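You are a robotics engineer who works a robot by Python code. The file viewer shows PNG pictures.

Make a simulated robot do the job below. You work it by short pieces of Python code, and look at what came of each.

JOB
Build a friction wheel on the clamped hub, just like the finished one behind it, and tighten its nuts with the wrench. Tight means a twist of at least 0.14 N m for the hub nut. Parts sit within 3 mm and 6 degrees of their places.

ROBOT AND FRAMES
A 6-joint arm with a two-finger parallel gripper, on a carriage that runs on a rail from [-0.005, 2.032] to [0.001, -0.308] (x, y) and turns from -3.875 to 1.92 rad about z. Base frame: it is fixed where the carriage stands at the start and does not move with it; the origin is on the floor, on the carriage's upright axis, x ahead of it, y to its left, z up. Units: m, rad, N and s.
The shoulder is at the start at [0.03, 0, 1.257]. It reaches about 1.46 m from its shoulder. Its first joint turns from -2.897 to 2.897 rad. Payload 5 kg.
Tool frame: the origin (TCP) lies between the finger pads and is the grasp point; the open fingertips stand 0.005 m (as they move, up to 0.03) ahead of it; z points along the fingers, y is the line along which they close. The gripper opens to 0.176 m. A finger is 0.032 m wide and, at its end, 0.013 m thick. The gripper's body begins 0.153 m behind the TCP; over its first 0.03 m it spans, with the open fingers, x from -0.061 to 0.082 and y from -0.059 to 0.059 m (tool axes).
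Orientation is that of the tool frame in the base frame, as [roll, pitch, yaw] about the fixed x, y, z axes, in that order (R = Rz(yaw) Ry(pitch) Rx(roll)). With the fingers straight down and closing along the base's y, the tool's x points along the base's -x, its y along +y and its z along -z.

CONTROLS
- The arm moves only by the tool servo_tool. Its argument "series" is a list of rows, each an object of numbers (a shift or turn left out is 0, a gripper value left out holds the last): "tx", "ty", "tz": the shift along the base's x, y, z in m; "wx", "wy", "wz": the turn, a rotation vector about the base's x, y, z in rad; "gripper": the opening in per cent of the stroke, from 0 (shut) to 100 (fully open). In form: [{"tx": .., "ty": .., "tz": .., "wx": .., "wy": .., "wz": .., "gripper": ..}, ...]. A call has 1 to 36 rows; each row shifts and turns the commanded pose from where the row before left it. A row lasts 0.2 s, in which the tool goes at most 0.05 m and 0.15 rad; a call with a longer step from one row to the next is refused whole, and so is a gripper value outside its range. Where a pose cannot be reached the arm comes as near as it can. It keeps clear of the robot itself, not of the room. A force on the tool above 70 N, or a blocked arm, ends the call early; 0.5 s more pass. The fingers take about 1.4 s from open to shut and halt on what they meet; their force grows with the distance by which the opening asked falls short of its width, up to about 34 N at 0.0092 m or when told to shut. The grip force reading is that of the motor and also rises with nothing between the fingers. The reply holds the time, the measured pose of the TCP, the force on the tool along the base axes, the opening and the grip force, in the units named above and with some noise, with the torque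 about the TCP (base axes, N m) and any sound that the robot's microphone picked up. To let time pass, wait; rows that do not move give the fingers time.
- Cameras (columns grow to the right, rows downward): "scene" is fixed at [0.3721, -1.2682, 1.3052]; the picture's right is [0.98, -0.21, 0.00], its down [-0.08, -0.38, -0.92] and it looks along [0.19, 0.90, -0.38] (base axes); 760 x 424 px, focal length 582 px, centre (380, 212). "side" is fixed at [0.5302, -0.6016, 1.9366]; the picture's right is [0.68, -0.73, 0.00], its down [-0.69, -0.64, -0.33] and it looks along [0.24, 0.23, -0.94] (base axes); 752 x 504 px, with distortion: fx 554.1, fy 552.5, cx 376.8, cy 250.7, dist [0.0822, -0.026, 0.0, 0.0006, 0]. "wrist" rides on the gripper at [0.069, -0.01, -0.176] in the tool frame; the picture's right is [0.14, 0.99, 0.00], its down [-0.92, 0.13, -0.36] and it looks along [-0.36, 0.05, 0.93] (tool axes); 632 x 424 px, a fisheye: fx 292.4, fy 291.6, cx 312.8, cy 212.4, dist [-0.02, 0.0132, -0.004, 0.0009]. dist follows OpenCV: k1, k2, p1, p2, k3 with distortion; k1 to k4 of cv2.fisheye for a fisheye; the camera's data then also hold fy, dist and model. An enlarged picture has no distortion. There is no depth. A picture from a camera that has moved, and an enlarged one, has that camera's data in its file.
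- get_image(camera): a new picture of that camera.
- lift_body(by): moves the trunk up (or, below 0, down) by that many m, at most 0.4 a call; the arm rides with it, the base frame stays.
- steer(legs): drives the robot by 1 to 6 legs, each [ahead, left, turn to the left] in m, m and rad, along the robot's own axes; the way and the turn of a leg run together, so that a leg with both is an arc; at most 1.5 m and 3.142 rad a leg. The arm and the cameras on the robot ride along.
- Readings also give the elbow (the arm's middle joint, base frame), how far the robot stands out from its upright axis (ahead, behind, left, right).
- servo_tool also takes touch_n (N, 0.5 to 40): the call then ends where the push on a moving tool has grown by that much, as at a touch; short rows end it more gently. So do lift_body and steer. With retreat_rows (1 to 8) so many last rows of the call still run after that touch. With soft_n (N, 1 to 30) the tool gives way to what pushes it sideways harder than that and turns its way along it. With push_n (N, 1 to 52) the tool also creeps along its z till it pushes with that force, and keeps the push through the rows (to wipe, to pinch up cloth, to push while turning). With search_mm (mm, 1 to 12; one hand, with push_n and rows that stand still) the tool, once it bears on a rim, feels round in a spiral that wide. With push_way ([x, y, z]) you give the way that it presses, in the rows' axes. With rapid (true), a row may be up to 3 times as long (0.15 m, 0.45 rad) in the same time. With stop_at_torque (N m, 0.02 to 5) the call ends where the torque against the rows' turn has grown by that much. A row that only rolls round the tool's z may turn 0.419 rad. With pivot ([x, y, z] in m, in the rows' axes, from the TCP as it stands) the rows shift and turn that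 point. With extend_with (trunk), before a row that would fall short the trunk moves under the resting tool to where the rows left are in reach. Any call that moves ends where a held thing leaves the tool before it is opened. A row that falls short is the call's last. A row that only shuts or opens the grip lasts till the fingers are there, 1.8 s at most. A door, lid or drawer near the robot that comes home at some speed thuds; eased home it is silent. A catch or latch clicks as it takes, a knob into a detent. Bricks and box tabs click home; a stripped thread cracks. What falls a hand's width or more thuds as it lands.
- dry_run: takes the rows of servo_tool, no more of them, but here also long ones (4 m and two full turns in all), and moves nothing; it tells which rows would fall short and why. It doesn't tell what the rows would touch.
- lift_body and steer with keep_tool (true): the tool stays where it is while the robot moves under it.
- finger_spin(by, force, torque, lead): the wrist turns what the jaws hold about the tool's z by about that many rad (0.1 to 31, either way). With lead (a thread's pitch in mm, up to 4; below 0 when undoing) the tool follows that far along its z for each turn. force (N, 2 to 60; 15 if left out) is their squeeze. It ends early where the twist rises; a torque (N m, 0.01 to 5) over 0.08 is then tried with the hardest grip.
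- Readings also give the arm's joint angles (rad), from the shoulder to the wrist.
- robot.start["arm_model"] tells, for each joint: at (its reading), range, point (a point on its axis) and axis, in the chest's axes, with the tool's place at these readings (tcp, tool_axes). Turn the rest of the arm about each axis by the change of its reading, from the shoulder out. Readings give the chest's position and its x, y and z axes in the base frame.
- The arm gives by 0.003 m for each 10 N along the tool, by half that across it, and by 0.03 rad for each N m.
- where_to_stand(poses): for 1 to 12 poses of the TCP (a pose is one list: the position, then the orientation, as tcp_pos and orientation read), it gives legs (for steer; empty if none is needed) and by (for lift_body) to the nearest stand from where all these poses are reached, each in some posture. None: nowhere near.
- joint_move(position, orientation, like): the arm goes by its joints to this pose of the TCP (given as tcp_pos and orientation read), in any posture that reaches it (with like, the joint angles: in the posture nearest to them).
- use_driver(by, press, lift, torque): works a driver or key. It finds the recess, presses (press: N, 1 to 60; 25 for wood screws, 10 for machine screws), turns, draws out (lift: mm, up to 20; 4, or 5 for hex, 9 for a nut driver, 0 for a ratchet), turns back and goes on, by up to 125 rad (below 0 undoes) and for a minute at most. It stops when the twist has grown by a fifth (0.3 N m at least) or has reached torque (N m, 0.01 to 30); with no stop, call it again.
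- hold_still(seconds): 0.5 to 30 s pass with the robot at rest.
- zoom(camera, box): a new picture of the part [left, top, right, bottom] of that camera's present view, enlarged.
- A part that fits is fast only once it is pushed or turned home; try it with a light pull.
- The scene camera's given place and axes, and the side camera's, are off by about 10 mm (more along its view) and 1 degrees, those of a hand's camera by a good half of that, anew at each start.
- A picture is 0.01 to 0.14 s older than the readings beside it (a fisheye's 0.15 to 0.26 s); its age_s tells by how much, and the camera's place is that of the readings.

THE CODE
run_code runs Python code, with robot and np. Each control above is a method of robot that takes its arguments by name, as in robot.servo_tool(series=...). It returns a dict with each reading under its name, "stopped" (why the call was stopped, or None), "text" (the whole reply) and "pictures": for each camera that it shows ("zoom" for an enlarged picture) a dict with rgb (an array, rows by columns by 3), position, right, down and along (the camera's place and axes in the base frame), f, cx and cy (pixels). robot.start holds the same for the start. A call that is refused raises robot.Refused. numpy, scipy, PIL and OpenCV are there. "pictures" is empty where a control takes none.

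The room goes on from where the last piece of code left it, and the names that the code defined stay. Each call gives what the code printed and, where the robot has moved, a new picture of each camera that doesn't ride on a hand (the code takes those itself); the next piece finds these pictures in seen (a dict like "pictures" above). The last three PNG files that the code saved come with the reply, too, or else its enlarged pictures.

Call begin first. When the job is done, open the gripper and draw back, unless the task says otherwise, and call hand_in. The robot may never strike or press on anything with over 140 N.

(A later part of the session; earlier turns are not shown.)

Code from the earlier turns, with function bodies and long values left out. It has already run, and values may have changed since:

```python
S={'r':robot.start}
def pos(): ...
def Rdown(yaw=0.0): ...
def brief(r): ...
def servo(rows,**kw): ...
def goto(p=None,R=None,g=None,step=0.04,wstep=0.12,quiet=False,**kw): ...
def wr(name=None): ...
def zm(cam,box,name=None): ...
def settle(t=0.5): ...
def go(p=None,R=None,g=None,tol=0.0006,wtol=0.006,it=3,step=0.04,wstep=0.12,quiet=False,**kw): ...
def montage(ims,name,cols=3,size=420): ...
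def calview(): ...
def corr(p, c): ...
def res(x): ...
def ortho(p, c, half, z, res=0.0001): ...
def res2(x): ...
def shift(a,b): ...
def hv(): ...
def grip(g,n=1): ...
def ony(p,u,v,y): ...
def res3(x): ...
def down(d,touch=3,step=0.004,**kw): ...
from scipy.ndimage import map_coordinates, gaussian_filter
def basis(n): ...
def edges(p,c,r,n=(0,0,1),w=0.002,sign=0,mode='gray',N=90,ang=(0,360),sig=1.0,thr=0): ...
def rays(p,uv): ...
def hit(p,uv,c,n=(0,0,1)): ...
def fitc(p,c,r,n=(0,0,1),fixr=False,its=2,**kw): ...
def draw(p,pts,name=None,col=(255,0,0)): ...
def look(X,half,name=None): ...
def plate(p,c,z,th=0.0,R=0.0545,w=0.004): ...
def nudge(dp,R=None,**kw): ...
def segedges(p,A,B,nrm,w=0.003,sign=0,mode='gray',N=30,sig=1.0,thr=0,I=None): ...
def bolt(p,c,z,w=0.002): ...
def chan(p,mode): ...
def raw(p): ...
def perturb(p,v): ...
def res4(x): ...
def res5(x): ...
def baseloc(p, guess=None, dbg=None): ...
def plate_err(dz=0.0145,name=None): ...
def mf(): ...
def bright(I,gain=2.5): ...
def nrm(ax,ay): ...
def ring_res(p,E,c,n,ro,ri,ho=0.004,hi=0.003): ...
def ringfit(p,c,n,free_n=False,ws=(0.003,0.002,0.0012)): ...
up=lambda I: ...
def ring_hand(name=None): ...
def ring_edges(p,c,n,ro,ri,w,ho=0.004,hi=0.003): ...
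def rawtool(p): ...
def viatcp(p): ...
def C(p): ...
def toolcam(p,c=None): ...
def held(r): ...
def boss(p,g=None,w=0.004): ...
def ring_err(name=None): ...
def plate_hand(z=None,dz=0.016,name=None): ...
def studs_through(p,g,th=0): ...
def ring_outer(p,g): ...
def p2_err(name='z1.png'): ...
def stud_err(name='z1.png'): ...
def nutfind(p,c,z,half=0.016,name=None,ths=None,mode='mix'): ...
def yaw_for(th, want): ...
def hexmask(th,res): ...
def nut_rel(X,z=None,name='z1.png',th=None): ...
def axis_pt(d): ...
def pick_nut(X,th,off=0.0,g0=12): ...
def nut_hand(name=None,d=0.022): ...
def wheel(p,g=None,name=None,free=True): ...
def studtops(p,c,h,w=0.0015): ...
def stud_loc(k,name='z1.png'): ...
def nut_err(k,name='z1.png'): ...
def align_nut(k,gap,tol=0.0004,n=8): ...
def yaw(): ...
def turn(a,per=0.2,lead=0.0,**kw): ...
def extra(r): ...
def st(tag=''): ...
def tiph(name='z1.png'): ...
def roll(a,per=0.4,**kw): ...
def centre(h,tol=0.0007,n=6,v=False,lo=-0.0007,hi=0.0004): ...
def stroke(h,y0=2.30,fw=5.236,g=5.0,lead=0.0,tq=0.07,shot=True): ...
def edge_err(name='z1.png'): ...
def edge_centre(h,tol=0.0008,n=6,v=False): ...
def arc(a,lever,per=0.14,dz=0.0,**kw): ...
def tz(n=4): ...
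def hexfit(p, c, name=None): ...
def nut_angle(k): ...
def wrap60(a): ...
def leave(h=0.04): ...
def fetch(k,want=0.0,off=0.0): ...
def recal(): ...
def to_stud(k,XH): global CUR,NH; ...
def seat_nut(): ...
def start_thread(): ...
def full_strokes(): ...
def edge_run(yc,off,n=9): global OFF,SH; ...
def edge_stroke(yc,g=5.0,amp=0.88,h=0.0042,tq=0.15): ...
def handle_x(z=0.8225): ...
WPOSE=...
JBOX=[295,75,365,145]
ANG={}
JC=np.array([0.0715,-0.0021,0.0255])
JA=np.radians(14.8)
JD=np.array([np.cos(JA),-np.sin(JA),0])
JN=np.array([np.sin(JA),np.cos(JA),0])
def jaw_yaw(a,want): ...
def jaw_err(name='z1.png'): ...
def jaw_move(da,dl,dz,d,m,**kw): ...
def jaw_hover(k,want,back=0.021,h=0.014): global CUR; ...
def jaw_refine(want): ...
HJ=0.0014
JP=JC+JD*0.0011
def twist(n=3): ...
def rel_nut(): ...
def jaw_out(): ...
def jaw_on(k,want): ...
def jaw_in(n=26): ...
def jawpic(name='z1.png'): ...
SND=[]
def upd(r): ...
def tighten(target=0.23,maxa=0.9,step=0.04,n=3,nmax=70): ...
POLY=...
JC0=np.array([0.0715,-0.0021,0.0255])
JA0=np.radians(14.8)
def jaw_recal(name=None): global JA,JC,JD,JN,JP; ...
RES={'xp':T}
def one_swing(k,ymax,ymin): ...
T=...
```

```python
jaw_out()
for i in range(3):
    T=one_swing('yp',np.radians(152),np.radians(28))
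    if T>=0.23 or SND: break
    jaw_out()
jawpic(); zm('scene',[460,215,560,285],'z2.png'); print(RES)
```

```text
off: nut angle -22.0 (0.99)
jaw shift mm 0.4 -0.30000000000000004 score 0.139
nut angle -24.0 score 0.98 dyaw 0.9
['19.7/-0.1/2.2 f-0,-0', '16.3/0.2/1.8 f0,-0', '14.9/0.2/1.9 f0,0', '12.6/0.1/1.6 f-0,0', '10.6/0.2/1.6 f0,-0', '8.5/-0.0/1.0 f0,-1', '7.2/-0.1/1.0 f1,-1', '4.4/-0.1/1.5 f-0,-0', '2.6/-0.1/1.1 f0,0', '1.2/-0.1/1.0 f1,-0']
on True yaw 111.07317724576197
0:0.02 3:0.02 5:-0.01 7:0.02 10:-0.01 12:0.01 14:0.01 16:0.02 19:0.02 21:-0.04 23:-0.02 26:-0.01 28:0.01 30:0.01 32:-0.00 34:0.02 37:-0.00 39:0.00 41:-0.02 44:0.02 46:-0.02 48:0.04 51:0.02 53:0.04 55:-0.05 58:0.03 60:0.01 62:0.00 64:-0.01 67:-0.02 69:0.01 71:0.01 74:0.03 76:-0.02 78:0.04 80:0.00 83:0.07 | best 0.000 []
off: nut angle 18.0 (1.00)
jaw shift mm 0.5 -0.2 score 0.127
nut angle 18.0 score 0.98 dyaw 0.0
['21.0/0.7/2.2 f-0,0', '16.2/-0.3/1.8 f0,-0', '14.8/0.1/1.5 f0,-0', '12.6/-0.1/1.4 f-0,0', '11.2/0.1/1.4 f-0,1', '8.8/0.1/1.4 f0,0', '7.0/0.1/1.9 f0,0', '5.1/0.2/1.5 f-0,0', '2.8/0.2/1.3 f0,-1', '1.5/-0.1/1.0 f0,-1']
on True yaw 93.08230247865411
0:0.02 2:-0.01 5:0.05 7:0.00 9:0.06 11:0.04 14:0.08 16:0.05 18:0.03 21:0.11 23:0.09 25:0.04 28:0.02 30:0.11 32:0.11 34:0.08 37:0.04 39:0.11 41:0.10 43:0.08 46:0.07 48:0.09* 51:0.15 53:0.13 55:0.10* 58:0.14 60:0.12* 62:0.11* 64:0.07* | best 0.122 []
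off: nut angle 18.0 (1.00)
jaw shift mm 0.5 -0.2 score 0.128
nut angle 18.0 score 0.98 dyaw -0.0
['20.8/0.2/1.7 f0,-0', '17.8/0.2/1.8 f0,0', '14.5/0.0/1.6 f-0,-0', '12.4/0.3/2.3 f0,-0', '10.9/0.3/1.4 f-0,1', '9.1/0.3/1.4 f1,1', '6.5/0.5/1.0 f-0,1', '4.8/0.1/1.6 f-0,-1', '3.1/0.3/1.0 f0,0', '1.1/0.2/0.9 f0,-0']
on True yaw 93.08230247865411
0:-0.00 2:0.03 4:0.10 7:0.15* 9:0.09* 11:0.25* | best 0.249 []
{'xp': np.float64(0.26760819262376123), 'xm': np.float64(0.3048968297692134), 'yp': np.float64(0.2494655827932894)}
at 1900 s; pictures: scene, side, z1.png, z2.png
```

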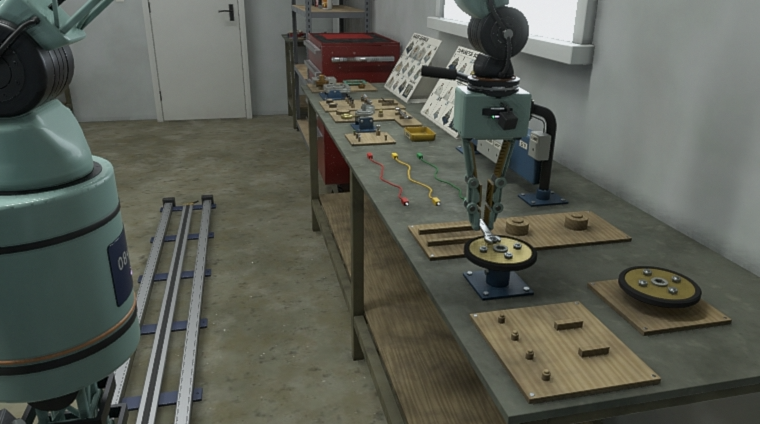

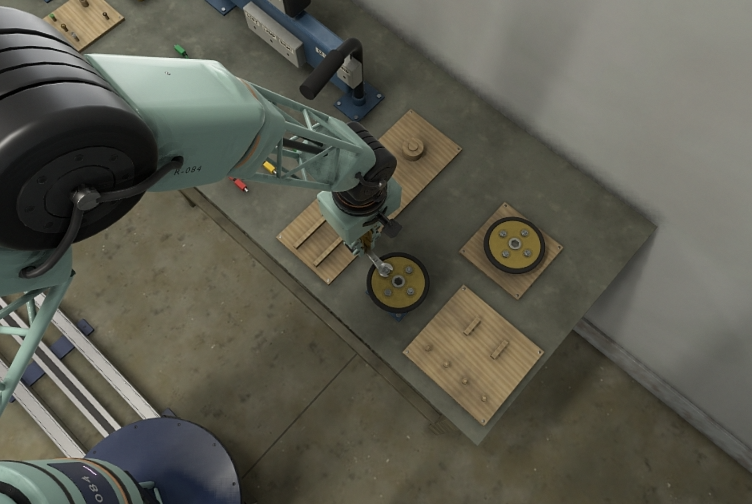

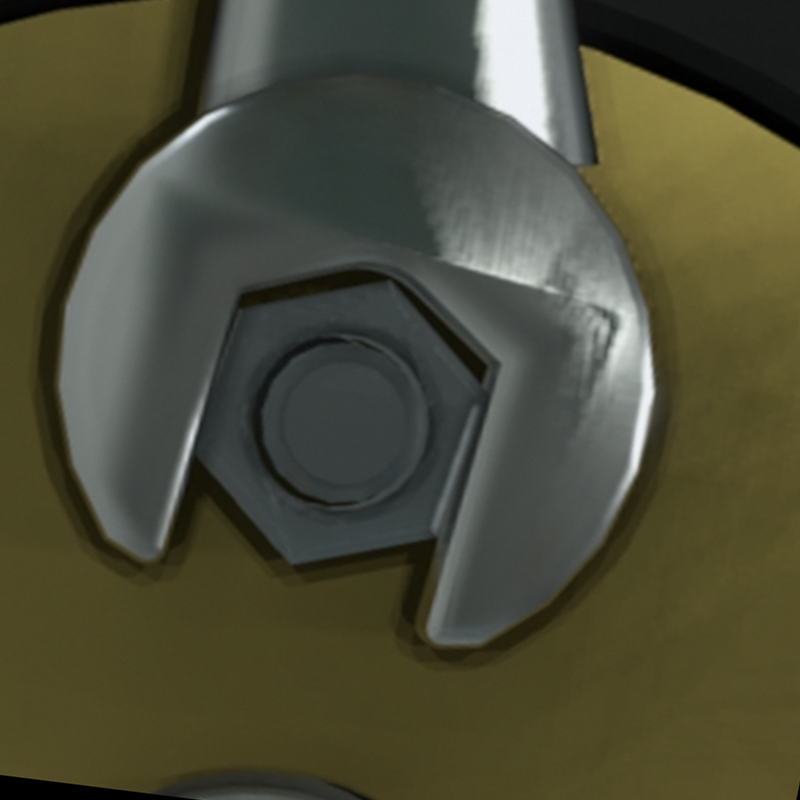

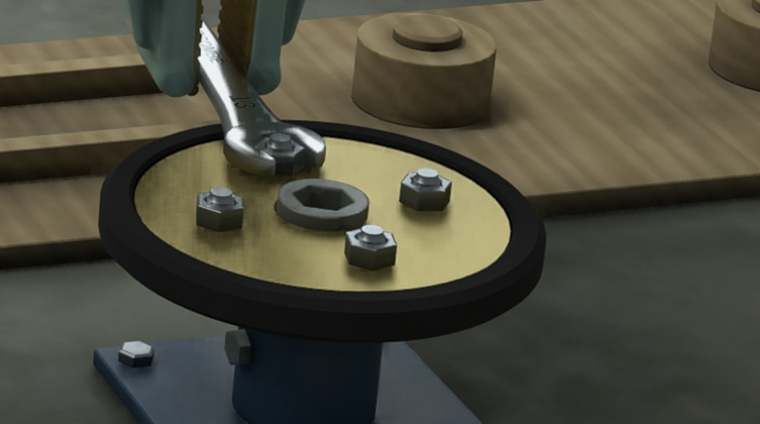

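```python
jaw_out()
for i in range(3):
    T=one_swing('ym',np.radians(-28),np.radians(-152))
    if T>=0.23 or SND: break
    jaw_out()
jawpic(); zm('scene',[460,215,560,285],'z2.png'); print(RES)
```

```text
off: nut angle 11.0 (0.98)
jaw shift mm 0.7000000000000001 -0.4 score 0.138
nut angle -15.0 score 0.99 dyaw 0.2
['20.6/-1.4/2.4 f-1,-0', '16.2/0.2/1.5 f-0,0', '14.3/-0.3/1.5 f-0,0', '11.9/0.0/1.4 f-0,0', '10.0/-0.2/1.4 f0,-0', '7.9/-0.2/1.1 f-0,-1', '5.7/-0.1/1.9 f-0,0', '4.3/-0.1/1.3 f0,-0', '2.1/-0.1/2.2 f0,0', '1.5/-0.0/1.1 f3,-1']
on True yaw -60.19452503814485
0:-0.00 2:0.01 5:-0.01 7:0.02 9:-0.00 11:0.01 14:0.01 16:-0.01 18:0.01 21:-0.00 23:0.01 25:0.00 27:0.01 30:0.01 32:-0.01 35:-0.00 36:0.01 39:0.00 41:0.02 44:-0.01 45:0.01 48:-0.02 50:-0.02 53:0.02 55:0.01 57:0.02 60:0.01 62:0.00 64:-0.01 66:0.03 68:0.01 71:-0.01 73:-0.00 75:0.01 78:0.02 80:0.02 83:0.00 84:0.03 87:0.04 89:0.02 92:0.04 | best 0.000 []
off: nut angle 18.0 (0.99)
jaw shift mm 0.6000000000000001 0.0 score 0.133
nut angle 18.0 score 1.00 dyaw -0.1
['21.0/-0.6/1.7 f0,0', '17.0/-0.3/1.2 f0,-0', '15.8/-0.0/2.0 f0,0', '15.6/-0.3/1.7 f4,1', '11.3/-0.3/1.6 f-0,2', '9.1/-0.3/1.2 f-0,1', '6.3/-0.2/1.8 f0,0', '4.1/-0.5/1.3 f0,0', '2.4/-0.2/0.9 f0,1', '1.8/-0.1/0.6 f2,2', '1.7/-0.3/0.9 f3,0', '1.7/-0.3/1.1 f5,1', '1.8/-0.3/1.9 f1,0', '1.7/-0.3/1.9 f0,0', '1.6/-0.2/1.9 f4,1', '1.6/-0.3/1.4 f5,1', '1.6/-0.3/1.5 f8,2']
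on True yaw -86.77976673221507
-0:0.02 2:0.07 4:0.03 6:0.05 9:0.05 11:0.07 13:0.06 15:0.07 18:0.09 20:0.07 22:0.06 25:0.02 27:0.08 30:0.06 32:0.06 34:0.12 36:0.09 39:0.08 41:0.10 43:0.15 45:0.13 48:0.16 50:0.11* 53:0.11 55:0.12* 57:0.15 59:0.17 61:0.15* 64:0.15* 66:0.17* | best 0.172 []
off: nut angle 17.0 (0.99)
jaw shift mm 0.6000000000000001 -0.1 score 0.136
nut angle 17.0 score 1.00 dyaw 0.2
['20.9/-0.0/1.2 f-0,0', '16.8/-0.6/1.8 f-0,-0', '16.2/0.3/1.7 f0,-1', '15.5/-0.4/1.3 f3,1', '13.1/-0.3/1.0 f0,1', '10.7/-0.2/1.4 f0,2', '8.3/-0.2/1.1 f-0,1', '7.0/-0.2/0.8 f-0,1', '4.7/-0.1/1.5 f0,0', '2.5/-0.2/1.4 f1,0', '1.7/-0.3/1.6 f4,-1', '1.7/-0.2/1.7 f5,0', '1.7/-0.2/1.6 f5,-0', '1.7/-0.3/1.5 f8,-0', '1.7/-0.2/1.4 f3,1', '1.7/-0.3/1.5 f4,1', '1.6/-0.2/1.7 f6,1']
on True yaw -88.38404855858138
-0:0.03 2:0.15 4:0.12* 6:0.12* 9:0.14* 11:0.16* 13:0.22* 16:0.29* | best 0.288 []
{'xp': np.float64(0.26760819262376123), 'xm': np.float64(0.3048968297692134), 'yp': np.float64(0.2494655827932894), 'ym': np.float64(0.28768335776833986)}
at 2198 s; pictures: scene, side, z1.png, z2.png
```

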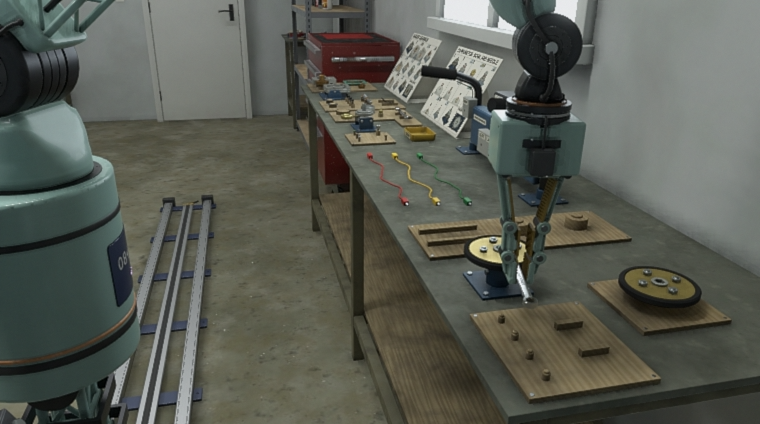

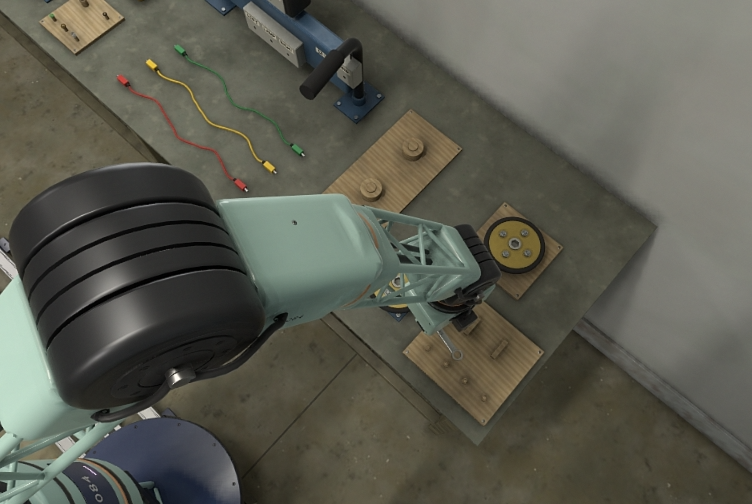

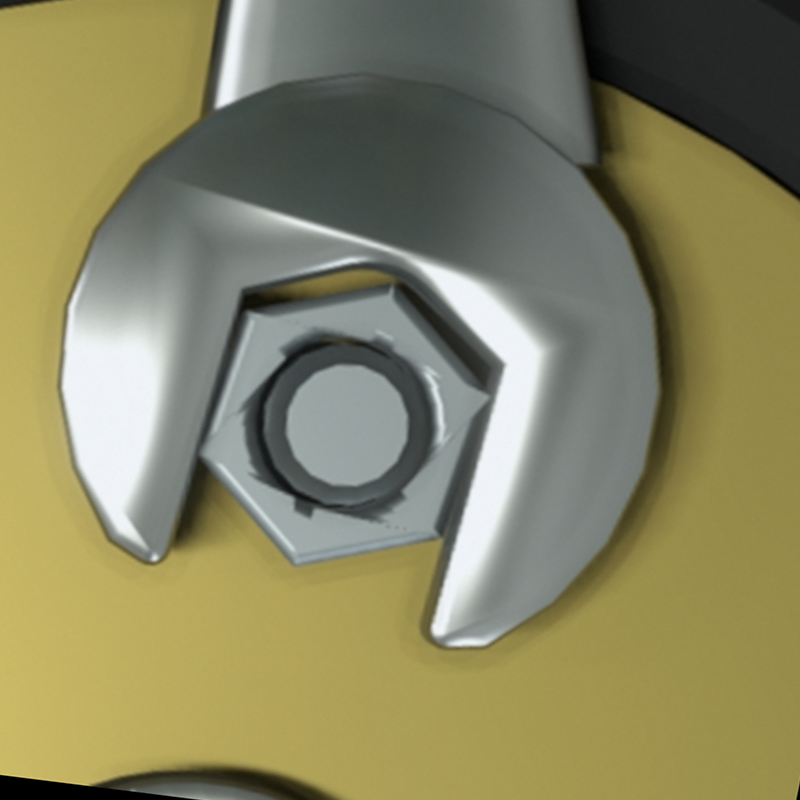

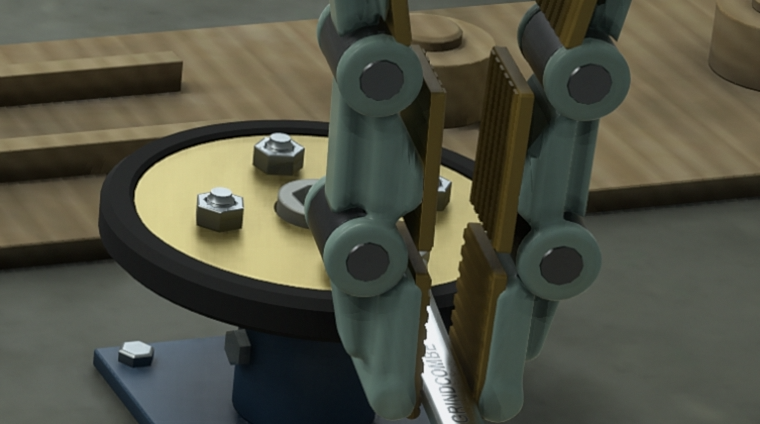

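```python
jaw_out()
def jaw_in(n=26):
    log=[]
    for i in range(n):
        e,d,m=jaw_err(); F=np.array(S['r'].get('mean force',S['r']['ft_force'])); fa=-F@d; fl=F@m
        log.append('%.1f/%.1f/%.1f f%.0f,%.0f'%(*(e*1e3),fa,fl))
        if e[0]<0.002: print(len(log),log[-1]); return True
        if fa>5:
            jaw_move(-0.002,e[1]*0.7,0,d,m); continue
        dz=(HJ-e[2])*0.6 if abs(HJ-e[2])>0.0004 else 0
        if e[0]>0.0168: da=min(0.004,e[0]-0.0152); dl=e[1]*0.6
        elif e[0]>0.013 and (abs(e[1])>0.00045 or abs(HJ-e[2])>0.001): da=0.0; dl=e[1]*0.6
        else: da=min(0.002,(e[0]-0.0008)*0.8); dl=e[1]*0.4+np.clip(fl*0.0002,-0.0006,0.0006)*(abs(fl)>1)
        jaw_move(da,dl,dz,d,m)
    print(log); return False
CHK={}
for k,want in(('xm',-2.4),('xp',0.0),('yp',1.57)):
    jaw_recal(); jaw_on(k,want); a0=ANG[k]; CHK[k]=tighten(target=0.2,maxa=0.5,step=0.02); jaw_out(); print(k,'held %.2f, nut moved %.0f deg'%(CHK[k],np.degrees(wrap60(a0-ANG[k]))))
    if SND: break
```

```text
off: nut angle 5.0 (1.00)
jaw shift mm 0.6000000000000001 -0.1 score 0.134
nut angle -21.0 score 0.99 dyaw 1.4
10 1.4/-0.1/1.8 f1,1
on True yaw -125.85548836013722
0:0.02 1:-0.00 2:0.00 3:0.08 4:0.04 5:0.04 6:0.14 8:0.07* 9:0.11 10:0.07 11:0.02 12:0.12 13:0.09 15:0.17 16:0.09* 17:0.11* 18:0.11 20:0.11* 21:0.16 22:0.06 22:0.35* | best 0.351 []
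off: nut angle 21.0 (0.99)
xm held 0.35, nut moved 18 deg
jaw shift mm 0.7000000000000001 -0.1 score 0.138
nut angle 19.0 score 0.99 dyaw 0.8
10 1.7/0.1/1.7 f3,1
on True yaw -25.988944668834712
-0:0.01 1:-0.00 2:-0.01 3:-0.01 4:0.15 6:0.15 7:0.12* 8:0.14* 9:0.13 10:0.11 11:0.13 12:0.66* | best 0.664 []
off: nut angle 12.0 (0.99)
xp held 0.66, nut moved 7 deg
jaw shift mm 0.7000000000000001 -0.30000000000000004 score 0.131
nut angle 12.0 score 0.98 dyaw 1.0
10 1.3/0.1/1.3 f1,-0
on True yaw 86.95165407075432
0:-0.02 1:0.01 2:0.05 3:0.15 5:0.23* | best 0.230 []
off: nut angle 11.0 (0.98)
yp held 0.23, nut moved 1 deg
at 2405 s; pictures: scene, side, z1.png
```

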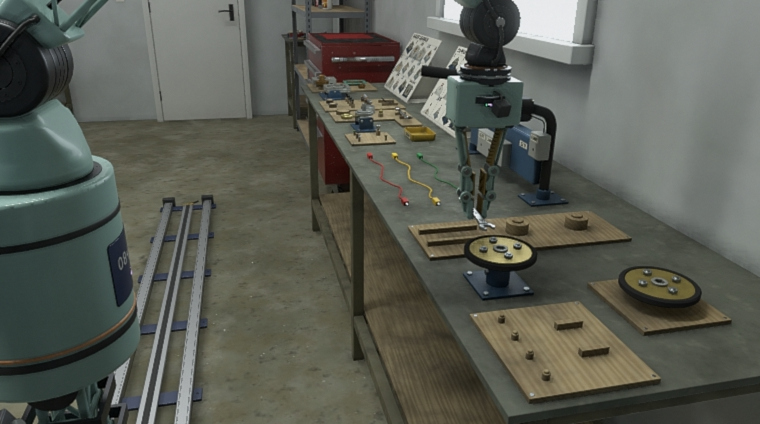

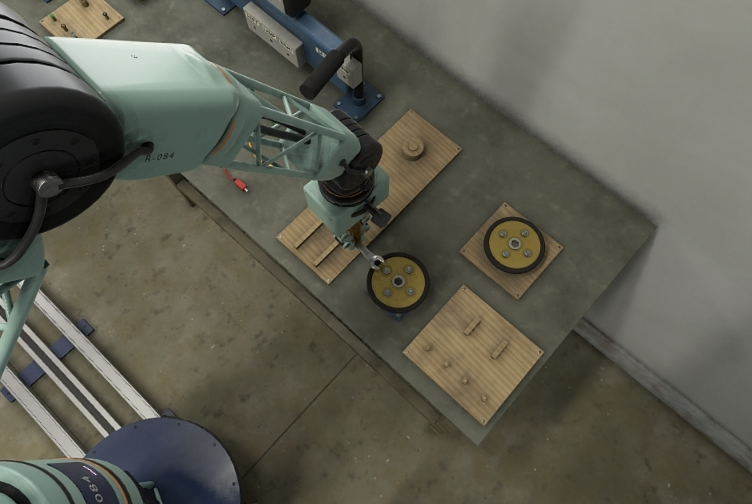

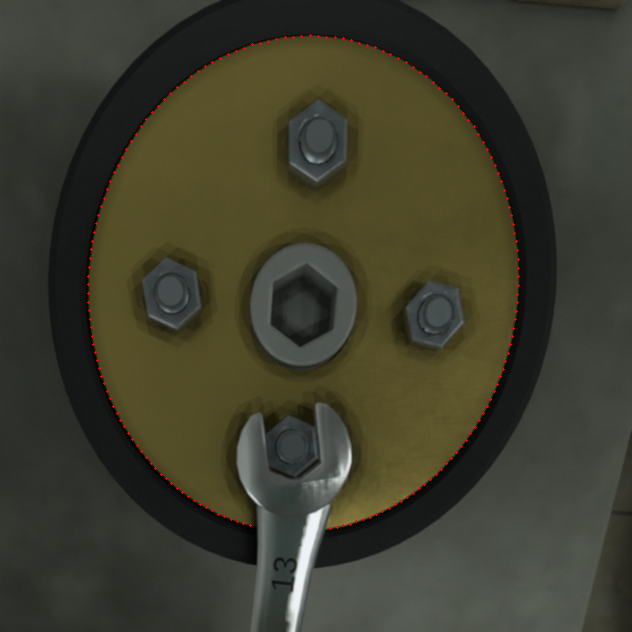

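```python
print(pos(), yaw())
print(RES); print(CHK); print(SND)
```

```text
[ 0.7892 -0.2912  0.9114] 1.4735926535897934
{'xp': np.float64(0.26760819262376123), 'xm': np.float64(0.3048968297692134), 'yp': np.float64(0.2494655827932894), 'ym': np.float64(0.28768335776833986)}
{'xm': np.float64(0.3513570854982659), 'xp': np.float64(0.6643595880969042), 'yp': np.float64(0.23016145236446514)}
[]
at 2405 s; pictures: none, as the robot has not moved
```

```python
jaw_recal(); jaw_on('ym',-1.57); CHK['ym']=tighten(target=0.27,maxa=0.5,step=0.02); jawpic('z1.png'); st()
```

```text
jaw shift mm 0.9 -0.30000000000000004 score 0.136
nut angle 6.0 score 1.00 dyaw 1.1
11 1.3/-0.1/1.6 f0,-0
on True yaw -99.15565510704086
0:-0.03 1:-0.02 2:0.00 3:-0.00 4:0.14 5:0.58* | best 0.584 []
 t 2445.6 yaw -1.82 [ 0.7755 -0.5201  0.8951] F [2.85, -1.0, -0.52] T [-0.03, -0.06, 0.36] op 0.0136 gf 33.5 []
at 2446 s; pictures: scene, side, z1.png
```

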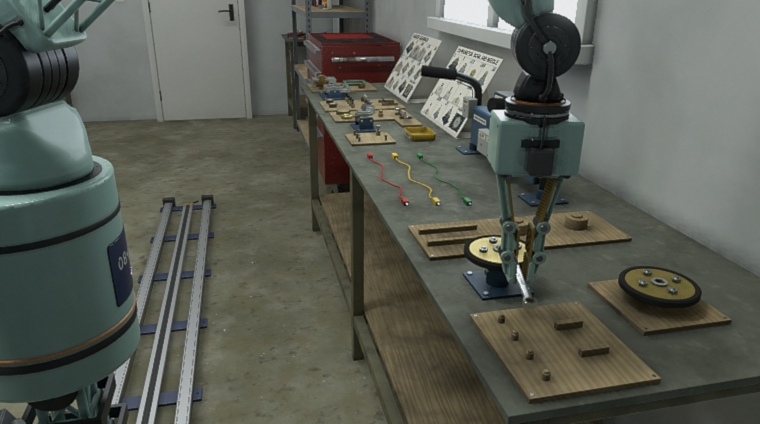

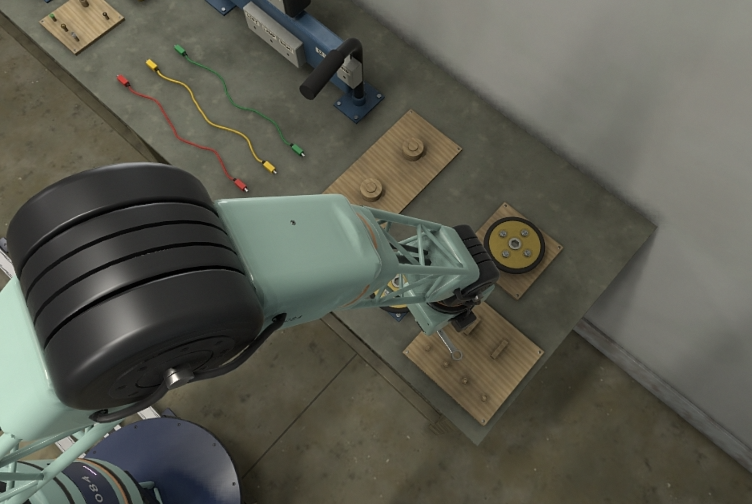

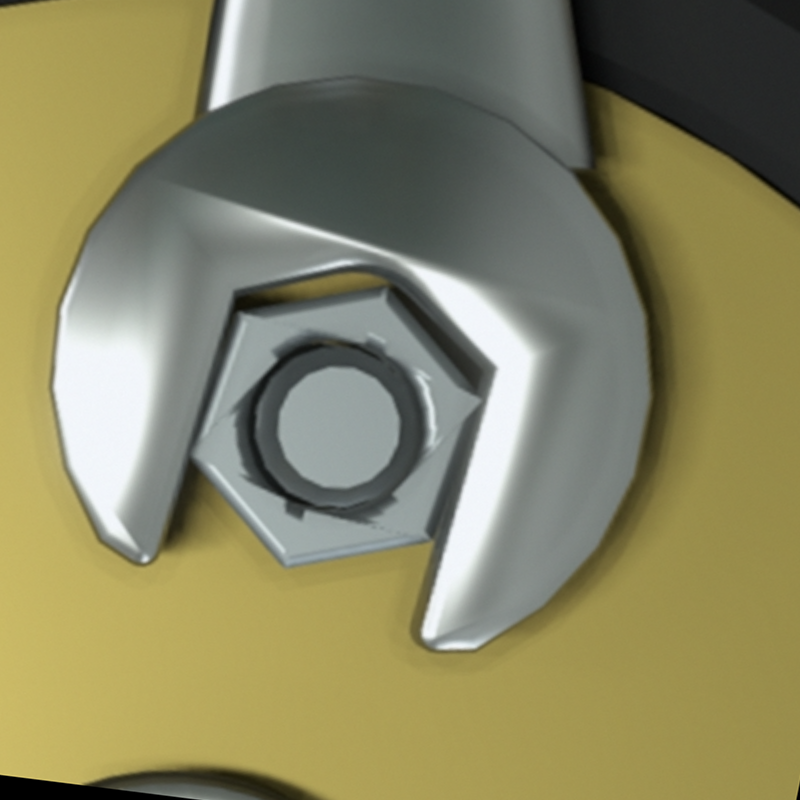

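```python
jaw_out(); jaw_recal(); jaw_on('yp',1.57); CHK['yp2']=tighten(target=0.28,maxa=0.5,step=0.015); jawpic('z1.png'); st()
```

```text
off: nut angle 5.0 (1.00)
jaw shift mm 0.7000000000000001 -0.2 score 0.136
nut angle 11.0 score 0.98 dyaw -0.1
11 1.3/0.1/1.3 f1,0
on True yaw 86.20680893708425
0:-0.00 1:0.02 2:-0.04 3:0.01 4:0.15* 5:0.14* 5:0.15* 6:0.13* 7:0.09* 8:0.17* 9:0.15 10:0.11* 10:0.11* 11:0.19* 12:0.60* | best 0.600 []
 t 2540.8 yaw 1.30 [ 0.8066 -0.3125  0.8947] F [-1.94, 4.05, -0.62] T [0.11, 0.02, 0.39] op 0.0137 gf 33.1 []
at 2541 s; pictures: scene, side, z1.png
```

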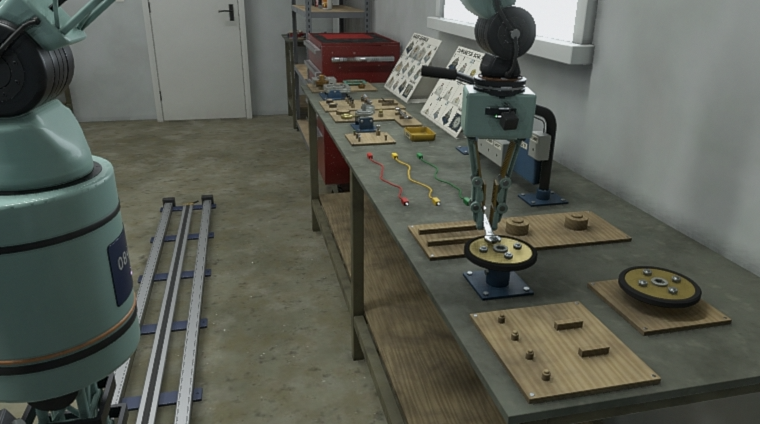

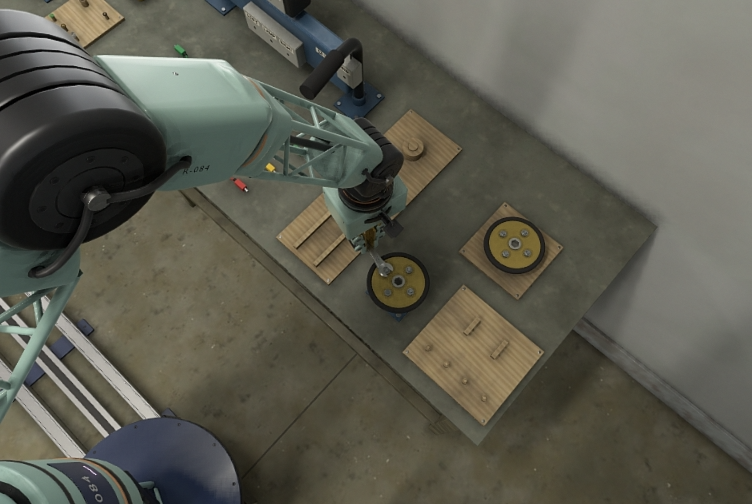

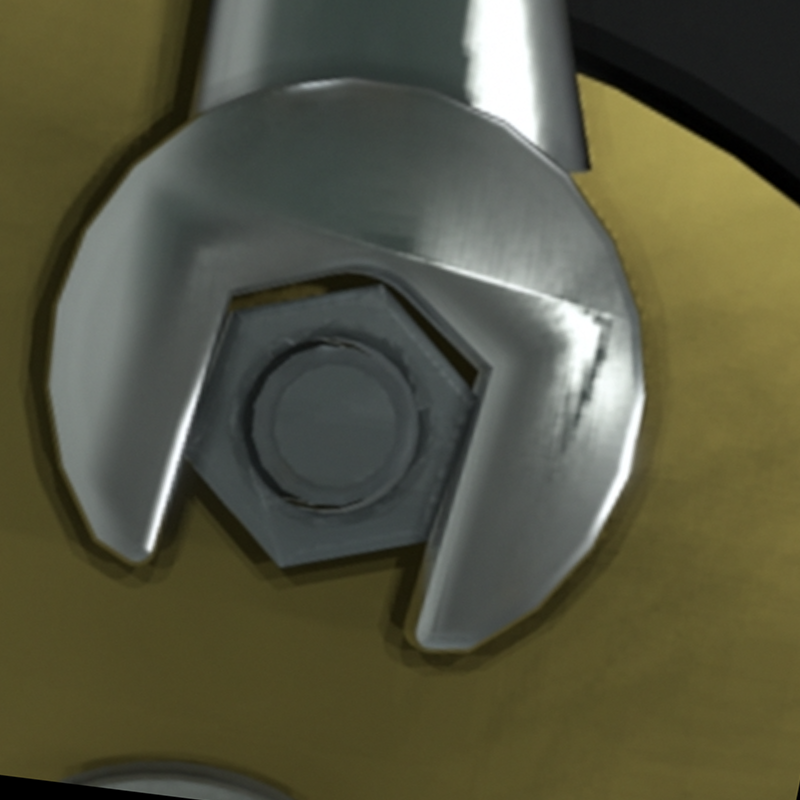

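```python
jaw_out(); jaw_recal(); jaw_on('xm',-2.4); CHK['xm2']=tighten(target=0.33,maxa=0.4,step=0.012); jawpic('z1.png'); st()
```

```text
off: nut angle 5.0 (0.99)
jaw shift mm 0.9 -0.30000000000000004 score 0.139
nut angle 22.0 score 0.99 dyaw 0.6
10 1.4/0.2/0.9 f-0,0
on True yaw -143.101517993575
0:0.03 1:-0.01 1:0.01 2:0.01 2:0.02 3:0.01 4:0.11 5:0.17* 5:0.56* | best 0.558 []
 t 2599.7 yaw -2.59 [ 0.6972 -0.458   0.8949] F [1.65, -3.26, -0.43] T [-0.08, -0.02, 0.3] op 0.0136 gf 33.5 []
at 2600 s; pictures: scene, side, z1.png
```

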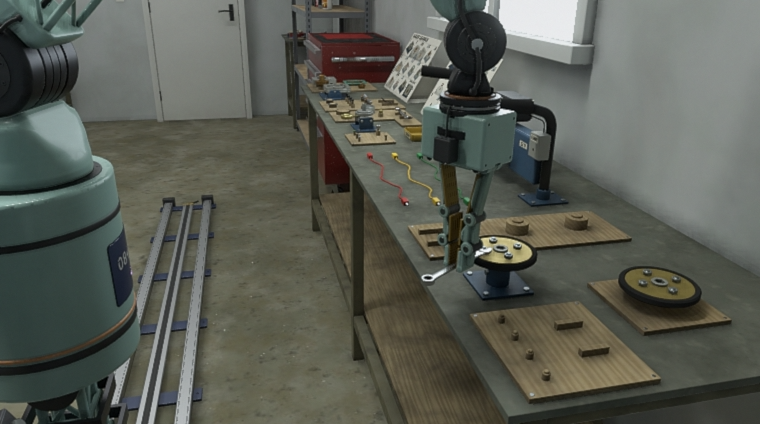

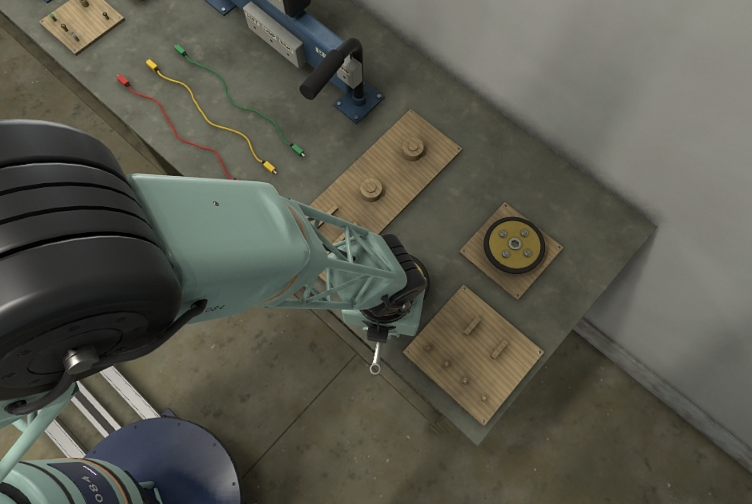

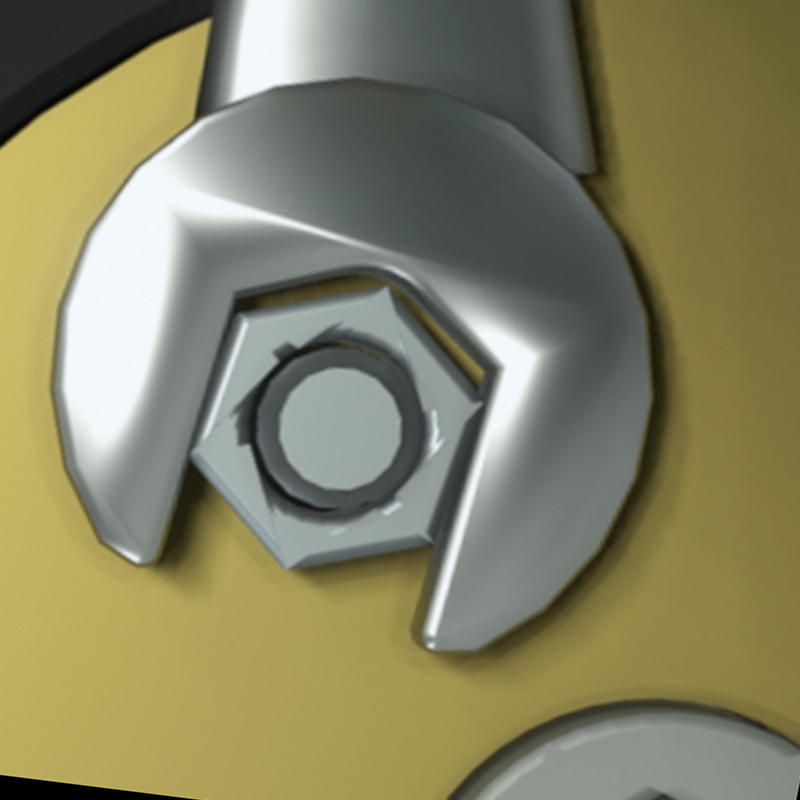

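```python
jaw_out()
held(goto([pos()[0],pos()[1],0.95],step=0.01,quiet=True))
print(WPOSE, yaw(), S['r'].get('joints') or [k for k in S['r'].keys()])
```

```text
off: nut angle 21.0 (0.99)
(array([ 0.8493, -0.6168,  0.8445]), Rotation.from_matrix(array([[-0.0002, -1.    , -0.0046],
                            [-1.    ,  0.0002,  0.002 ],
                            [-0.002 ,  0.0046, -1.    ]]))) -2.5555926535897933 ['stopped', 'text', 't', 'tcp_pos', 'orientation', 'ft_force', 'ft_torque', 'opening', 'gripper_force', 'joint angles', 'elbow', "joints allow a turn about the tool's z of", 'trunk travel left (down, up)', 'robot x, y, heading', 'stands out', 'chest position', 'chest axes', 'pictures']
at 2610 s; pictures: scene, side, 6009_zoom.png, 6014_zoom.png, 6015_zoom.png
```

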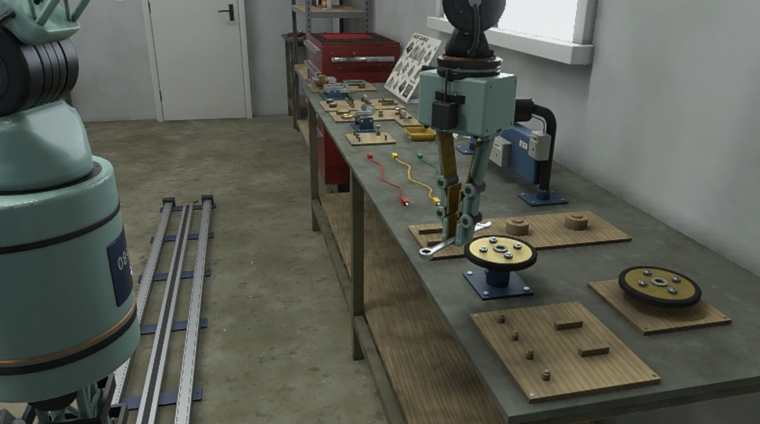

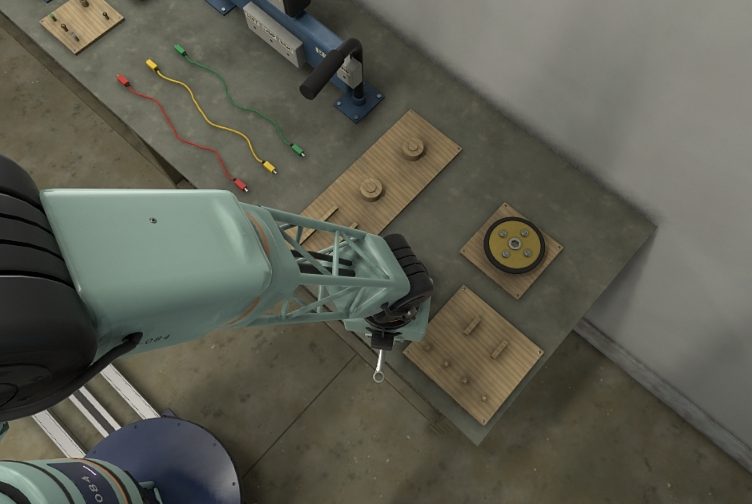

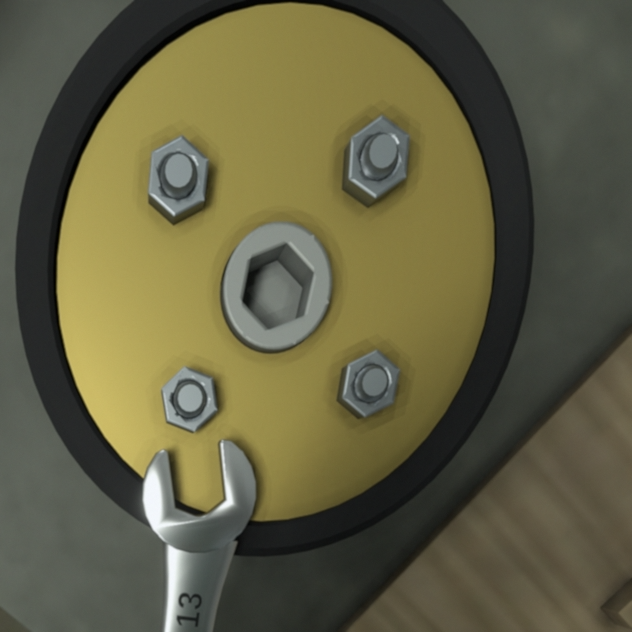

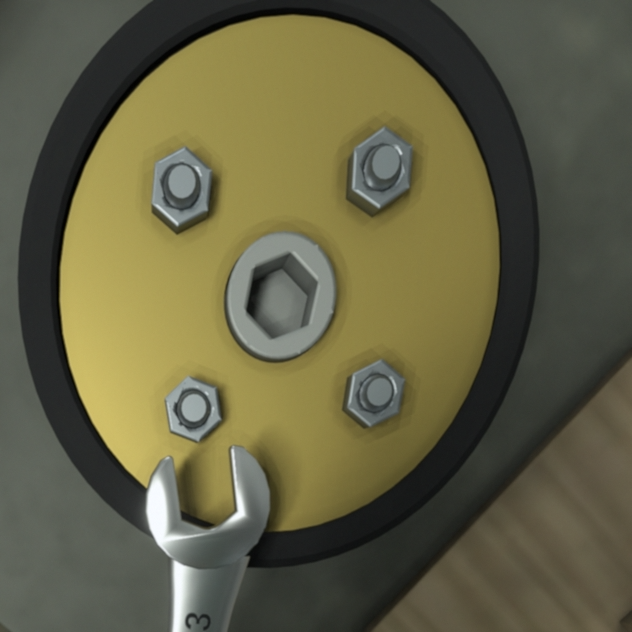

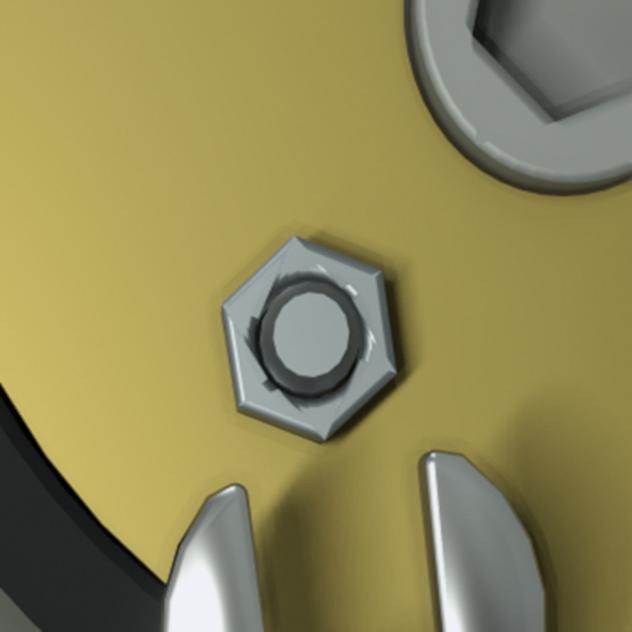

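```python
print(S['r']["joints allow a turn about the tool's z of"], S['r']['joint angles'])
held(go([0.80,-0.55,0.96],it=0,step=0.02,quiet=True))
held(arc(np.pi/2-yaw(),[0,0,0],per=0.12))
held(go([0.846,-0.6168,0.90],Rdown(np.pi/2),step=0.015))
st(); wr('w1.png'); zm('scene',[500,250,660,400],'z1.png')
```

```text
[0.698, -5.236] [0.328, 0.644, 0.0, 1.995, -0.005, 0.504, 2.236]
t 2624.8 p [0.8453, -0.6171, 0.8988] o [3.141, 0.002, -1.568] F [0.3, -0.1, -1.4] T [0.0, 0.01, -0.02] open 0.0136 gf 33.2 stop None 
 t 2624.8 yaw 1.57 [ 0.8453 -0.6171  0.8988] F [0.2, 0.14, -0.74] T [0.0, 0.01, -0.02] op 0.0136 gf 33.2 []
at 2625 s; pictures: scene, side, w1.png, z1.png
```

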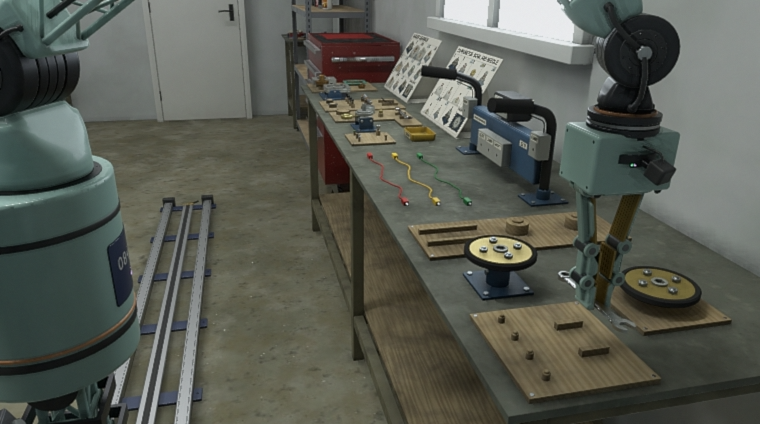

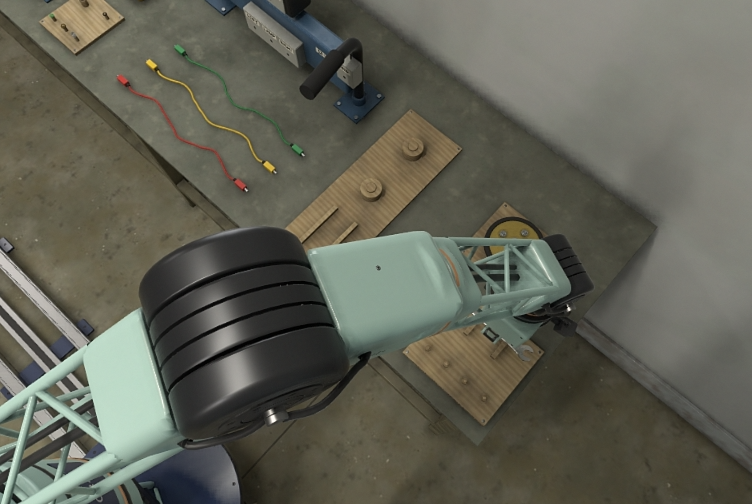

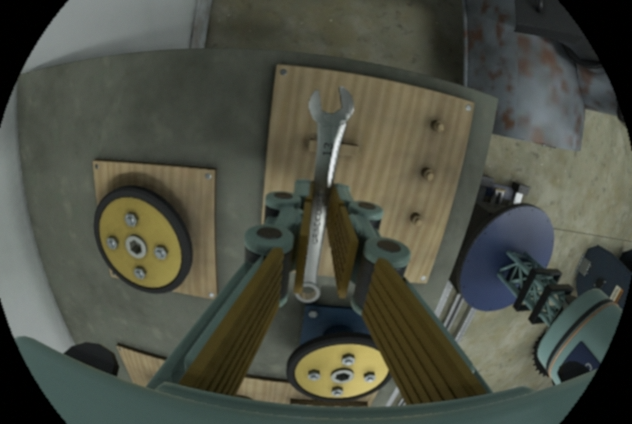

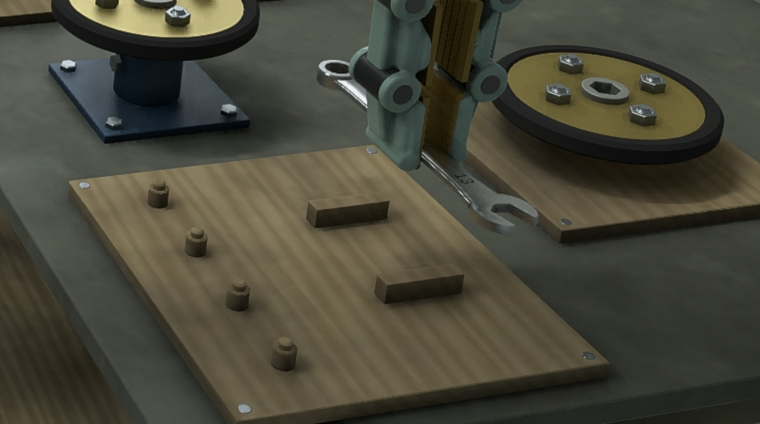

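```python
held(go([0.843,-0.6168,0.855],Rdown(np.pi/2),step=0.008,touch_n=4))
st(); wr('w1.png'); zm('scene',[530,290,640,380],'z1.png'); zm('wrist',[240,60,420,220],'z2.png')
```

```text
t 2631.1 p [0.8431, -0.6179, 0.8546] o [3.139, 0.002, -1.566] F [0.8, 0.9, -0.4] T [-0.03, 0.01, 0.0] open 0.0136 gf 33.4 stop None 
 t 2631.1 yaw 1.58 [ 0.8431 -0.6179  0.8546] F [0.15, -0.08, -0.73] T [-0.03, 0.01, 0.0] op 0.0136 gf 33.4 []
at 2631 s; pictures: scene, side, w1.png, z1.png, z2.png
```

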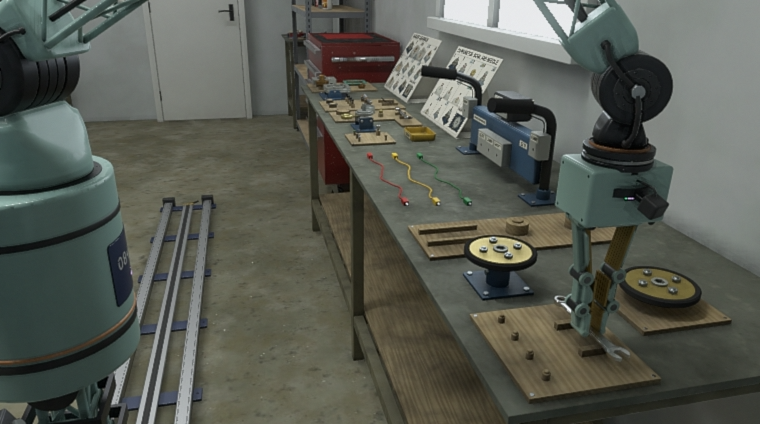

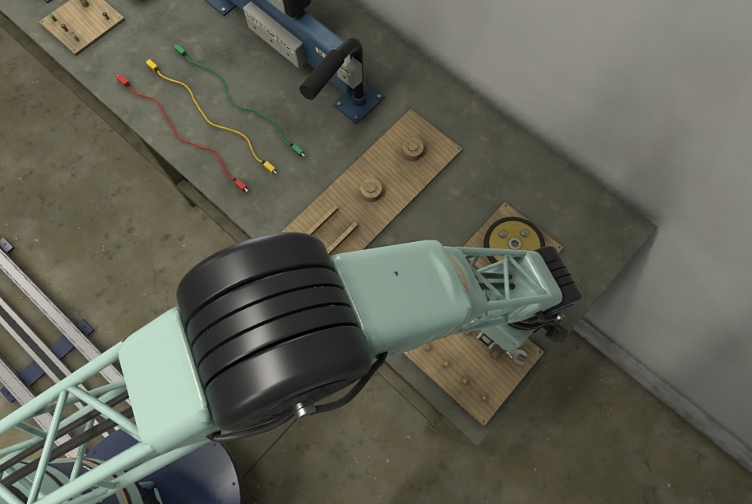

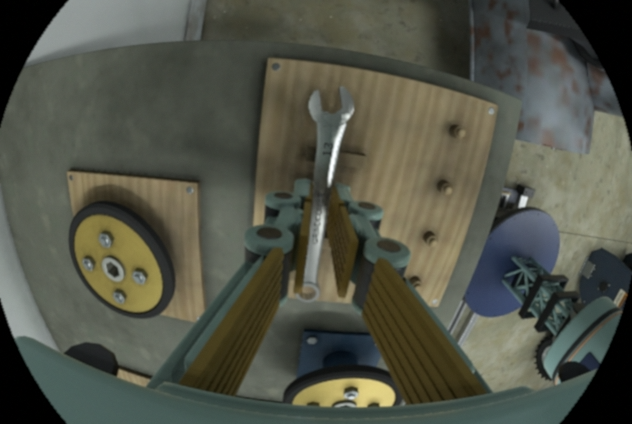

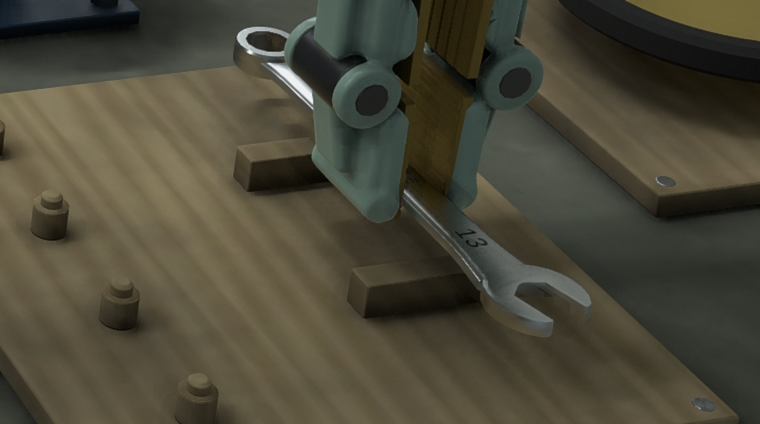

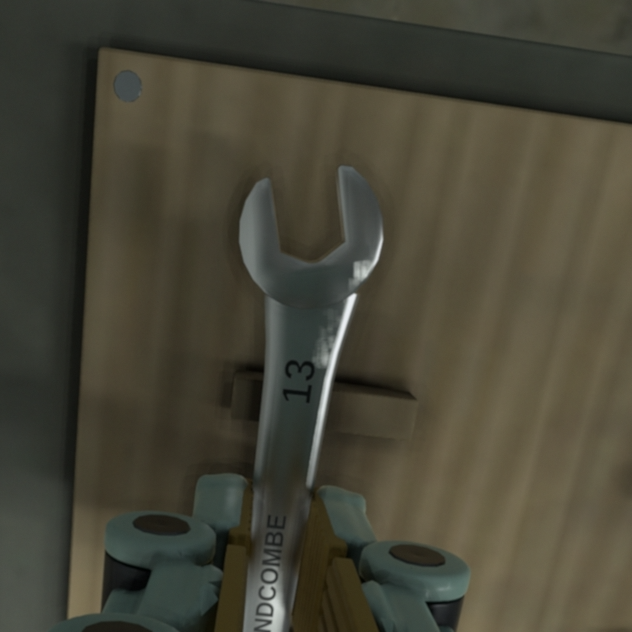

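```python
held(go([0.841,-0.6168,0.851],Rdown(np.pi/2),step=0.004,touch_n=4))
for i in range(14):
    r=servo([dict(tz=-0.001)],touch_n=3); r2=settle(); F=r2['mean force']; print(pos(),F,r2['ft_torque'],r['stopped'])
    if r['stopped'] or F[2]>0.8: break
zm('scene',[530,290,640,380],'z1.png')
```

```text
t 2635.9 p [0.8403, -0.6151, 0.8517] o [3.138, 0.002, -1.569] F [0.7, 0.0, -0.9] T [0.05, 0.01, 0.0] open 0.0136 gf 33.9 stop None 
[ 0.8412 -0.6151  0.8507] [0.64, -0.24, -0.95] [0.01, -0.04, 0.0] None
[ 0.8411 -0.615   0.8501] [0.2, -0.05, -0.93] [0.0, -0.02, 0.01] None
[ 0.8416 -0.616   0.8495] [0.11, -0.21, -1.02] [-0.05, -0.01, 0.05] None
[ 0.8414 -0.616   0.8483] [0.4, 0.21, -0.16] [-0.01, -0.02, 0.0] None
[ 0.8409 -0.6159  0.8475] [-0.18, -0.18, -0.26] [-0.02, -0.02, 0.0] None
[ 0.8403 -0.6159  0.8469] [0.12, -0.39, -0.55] [-0.01, 0.0, -0.02] stopped in row 1: the force on the tool changed by as much as was asked; the commanded pose now lies on the row's line, as far along as the tool got
at 2644 s; pictures: scene, side, z1.png
```

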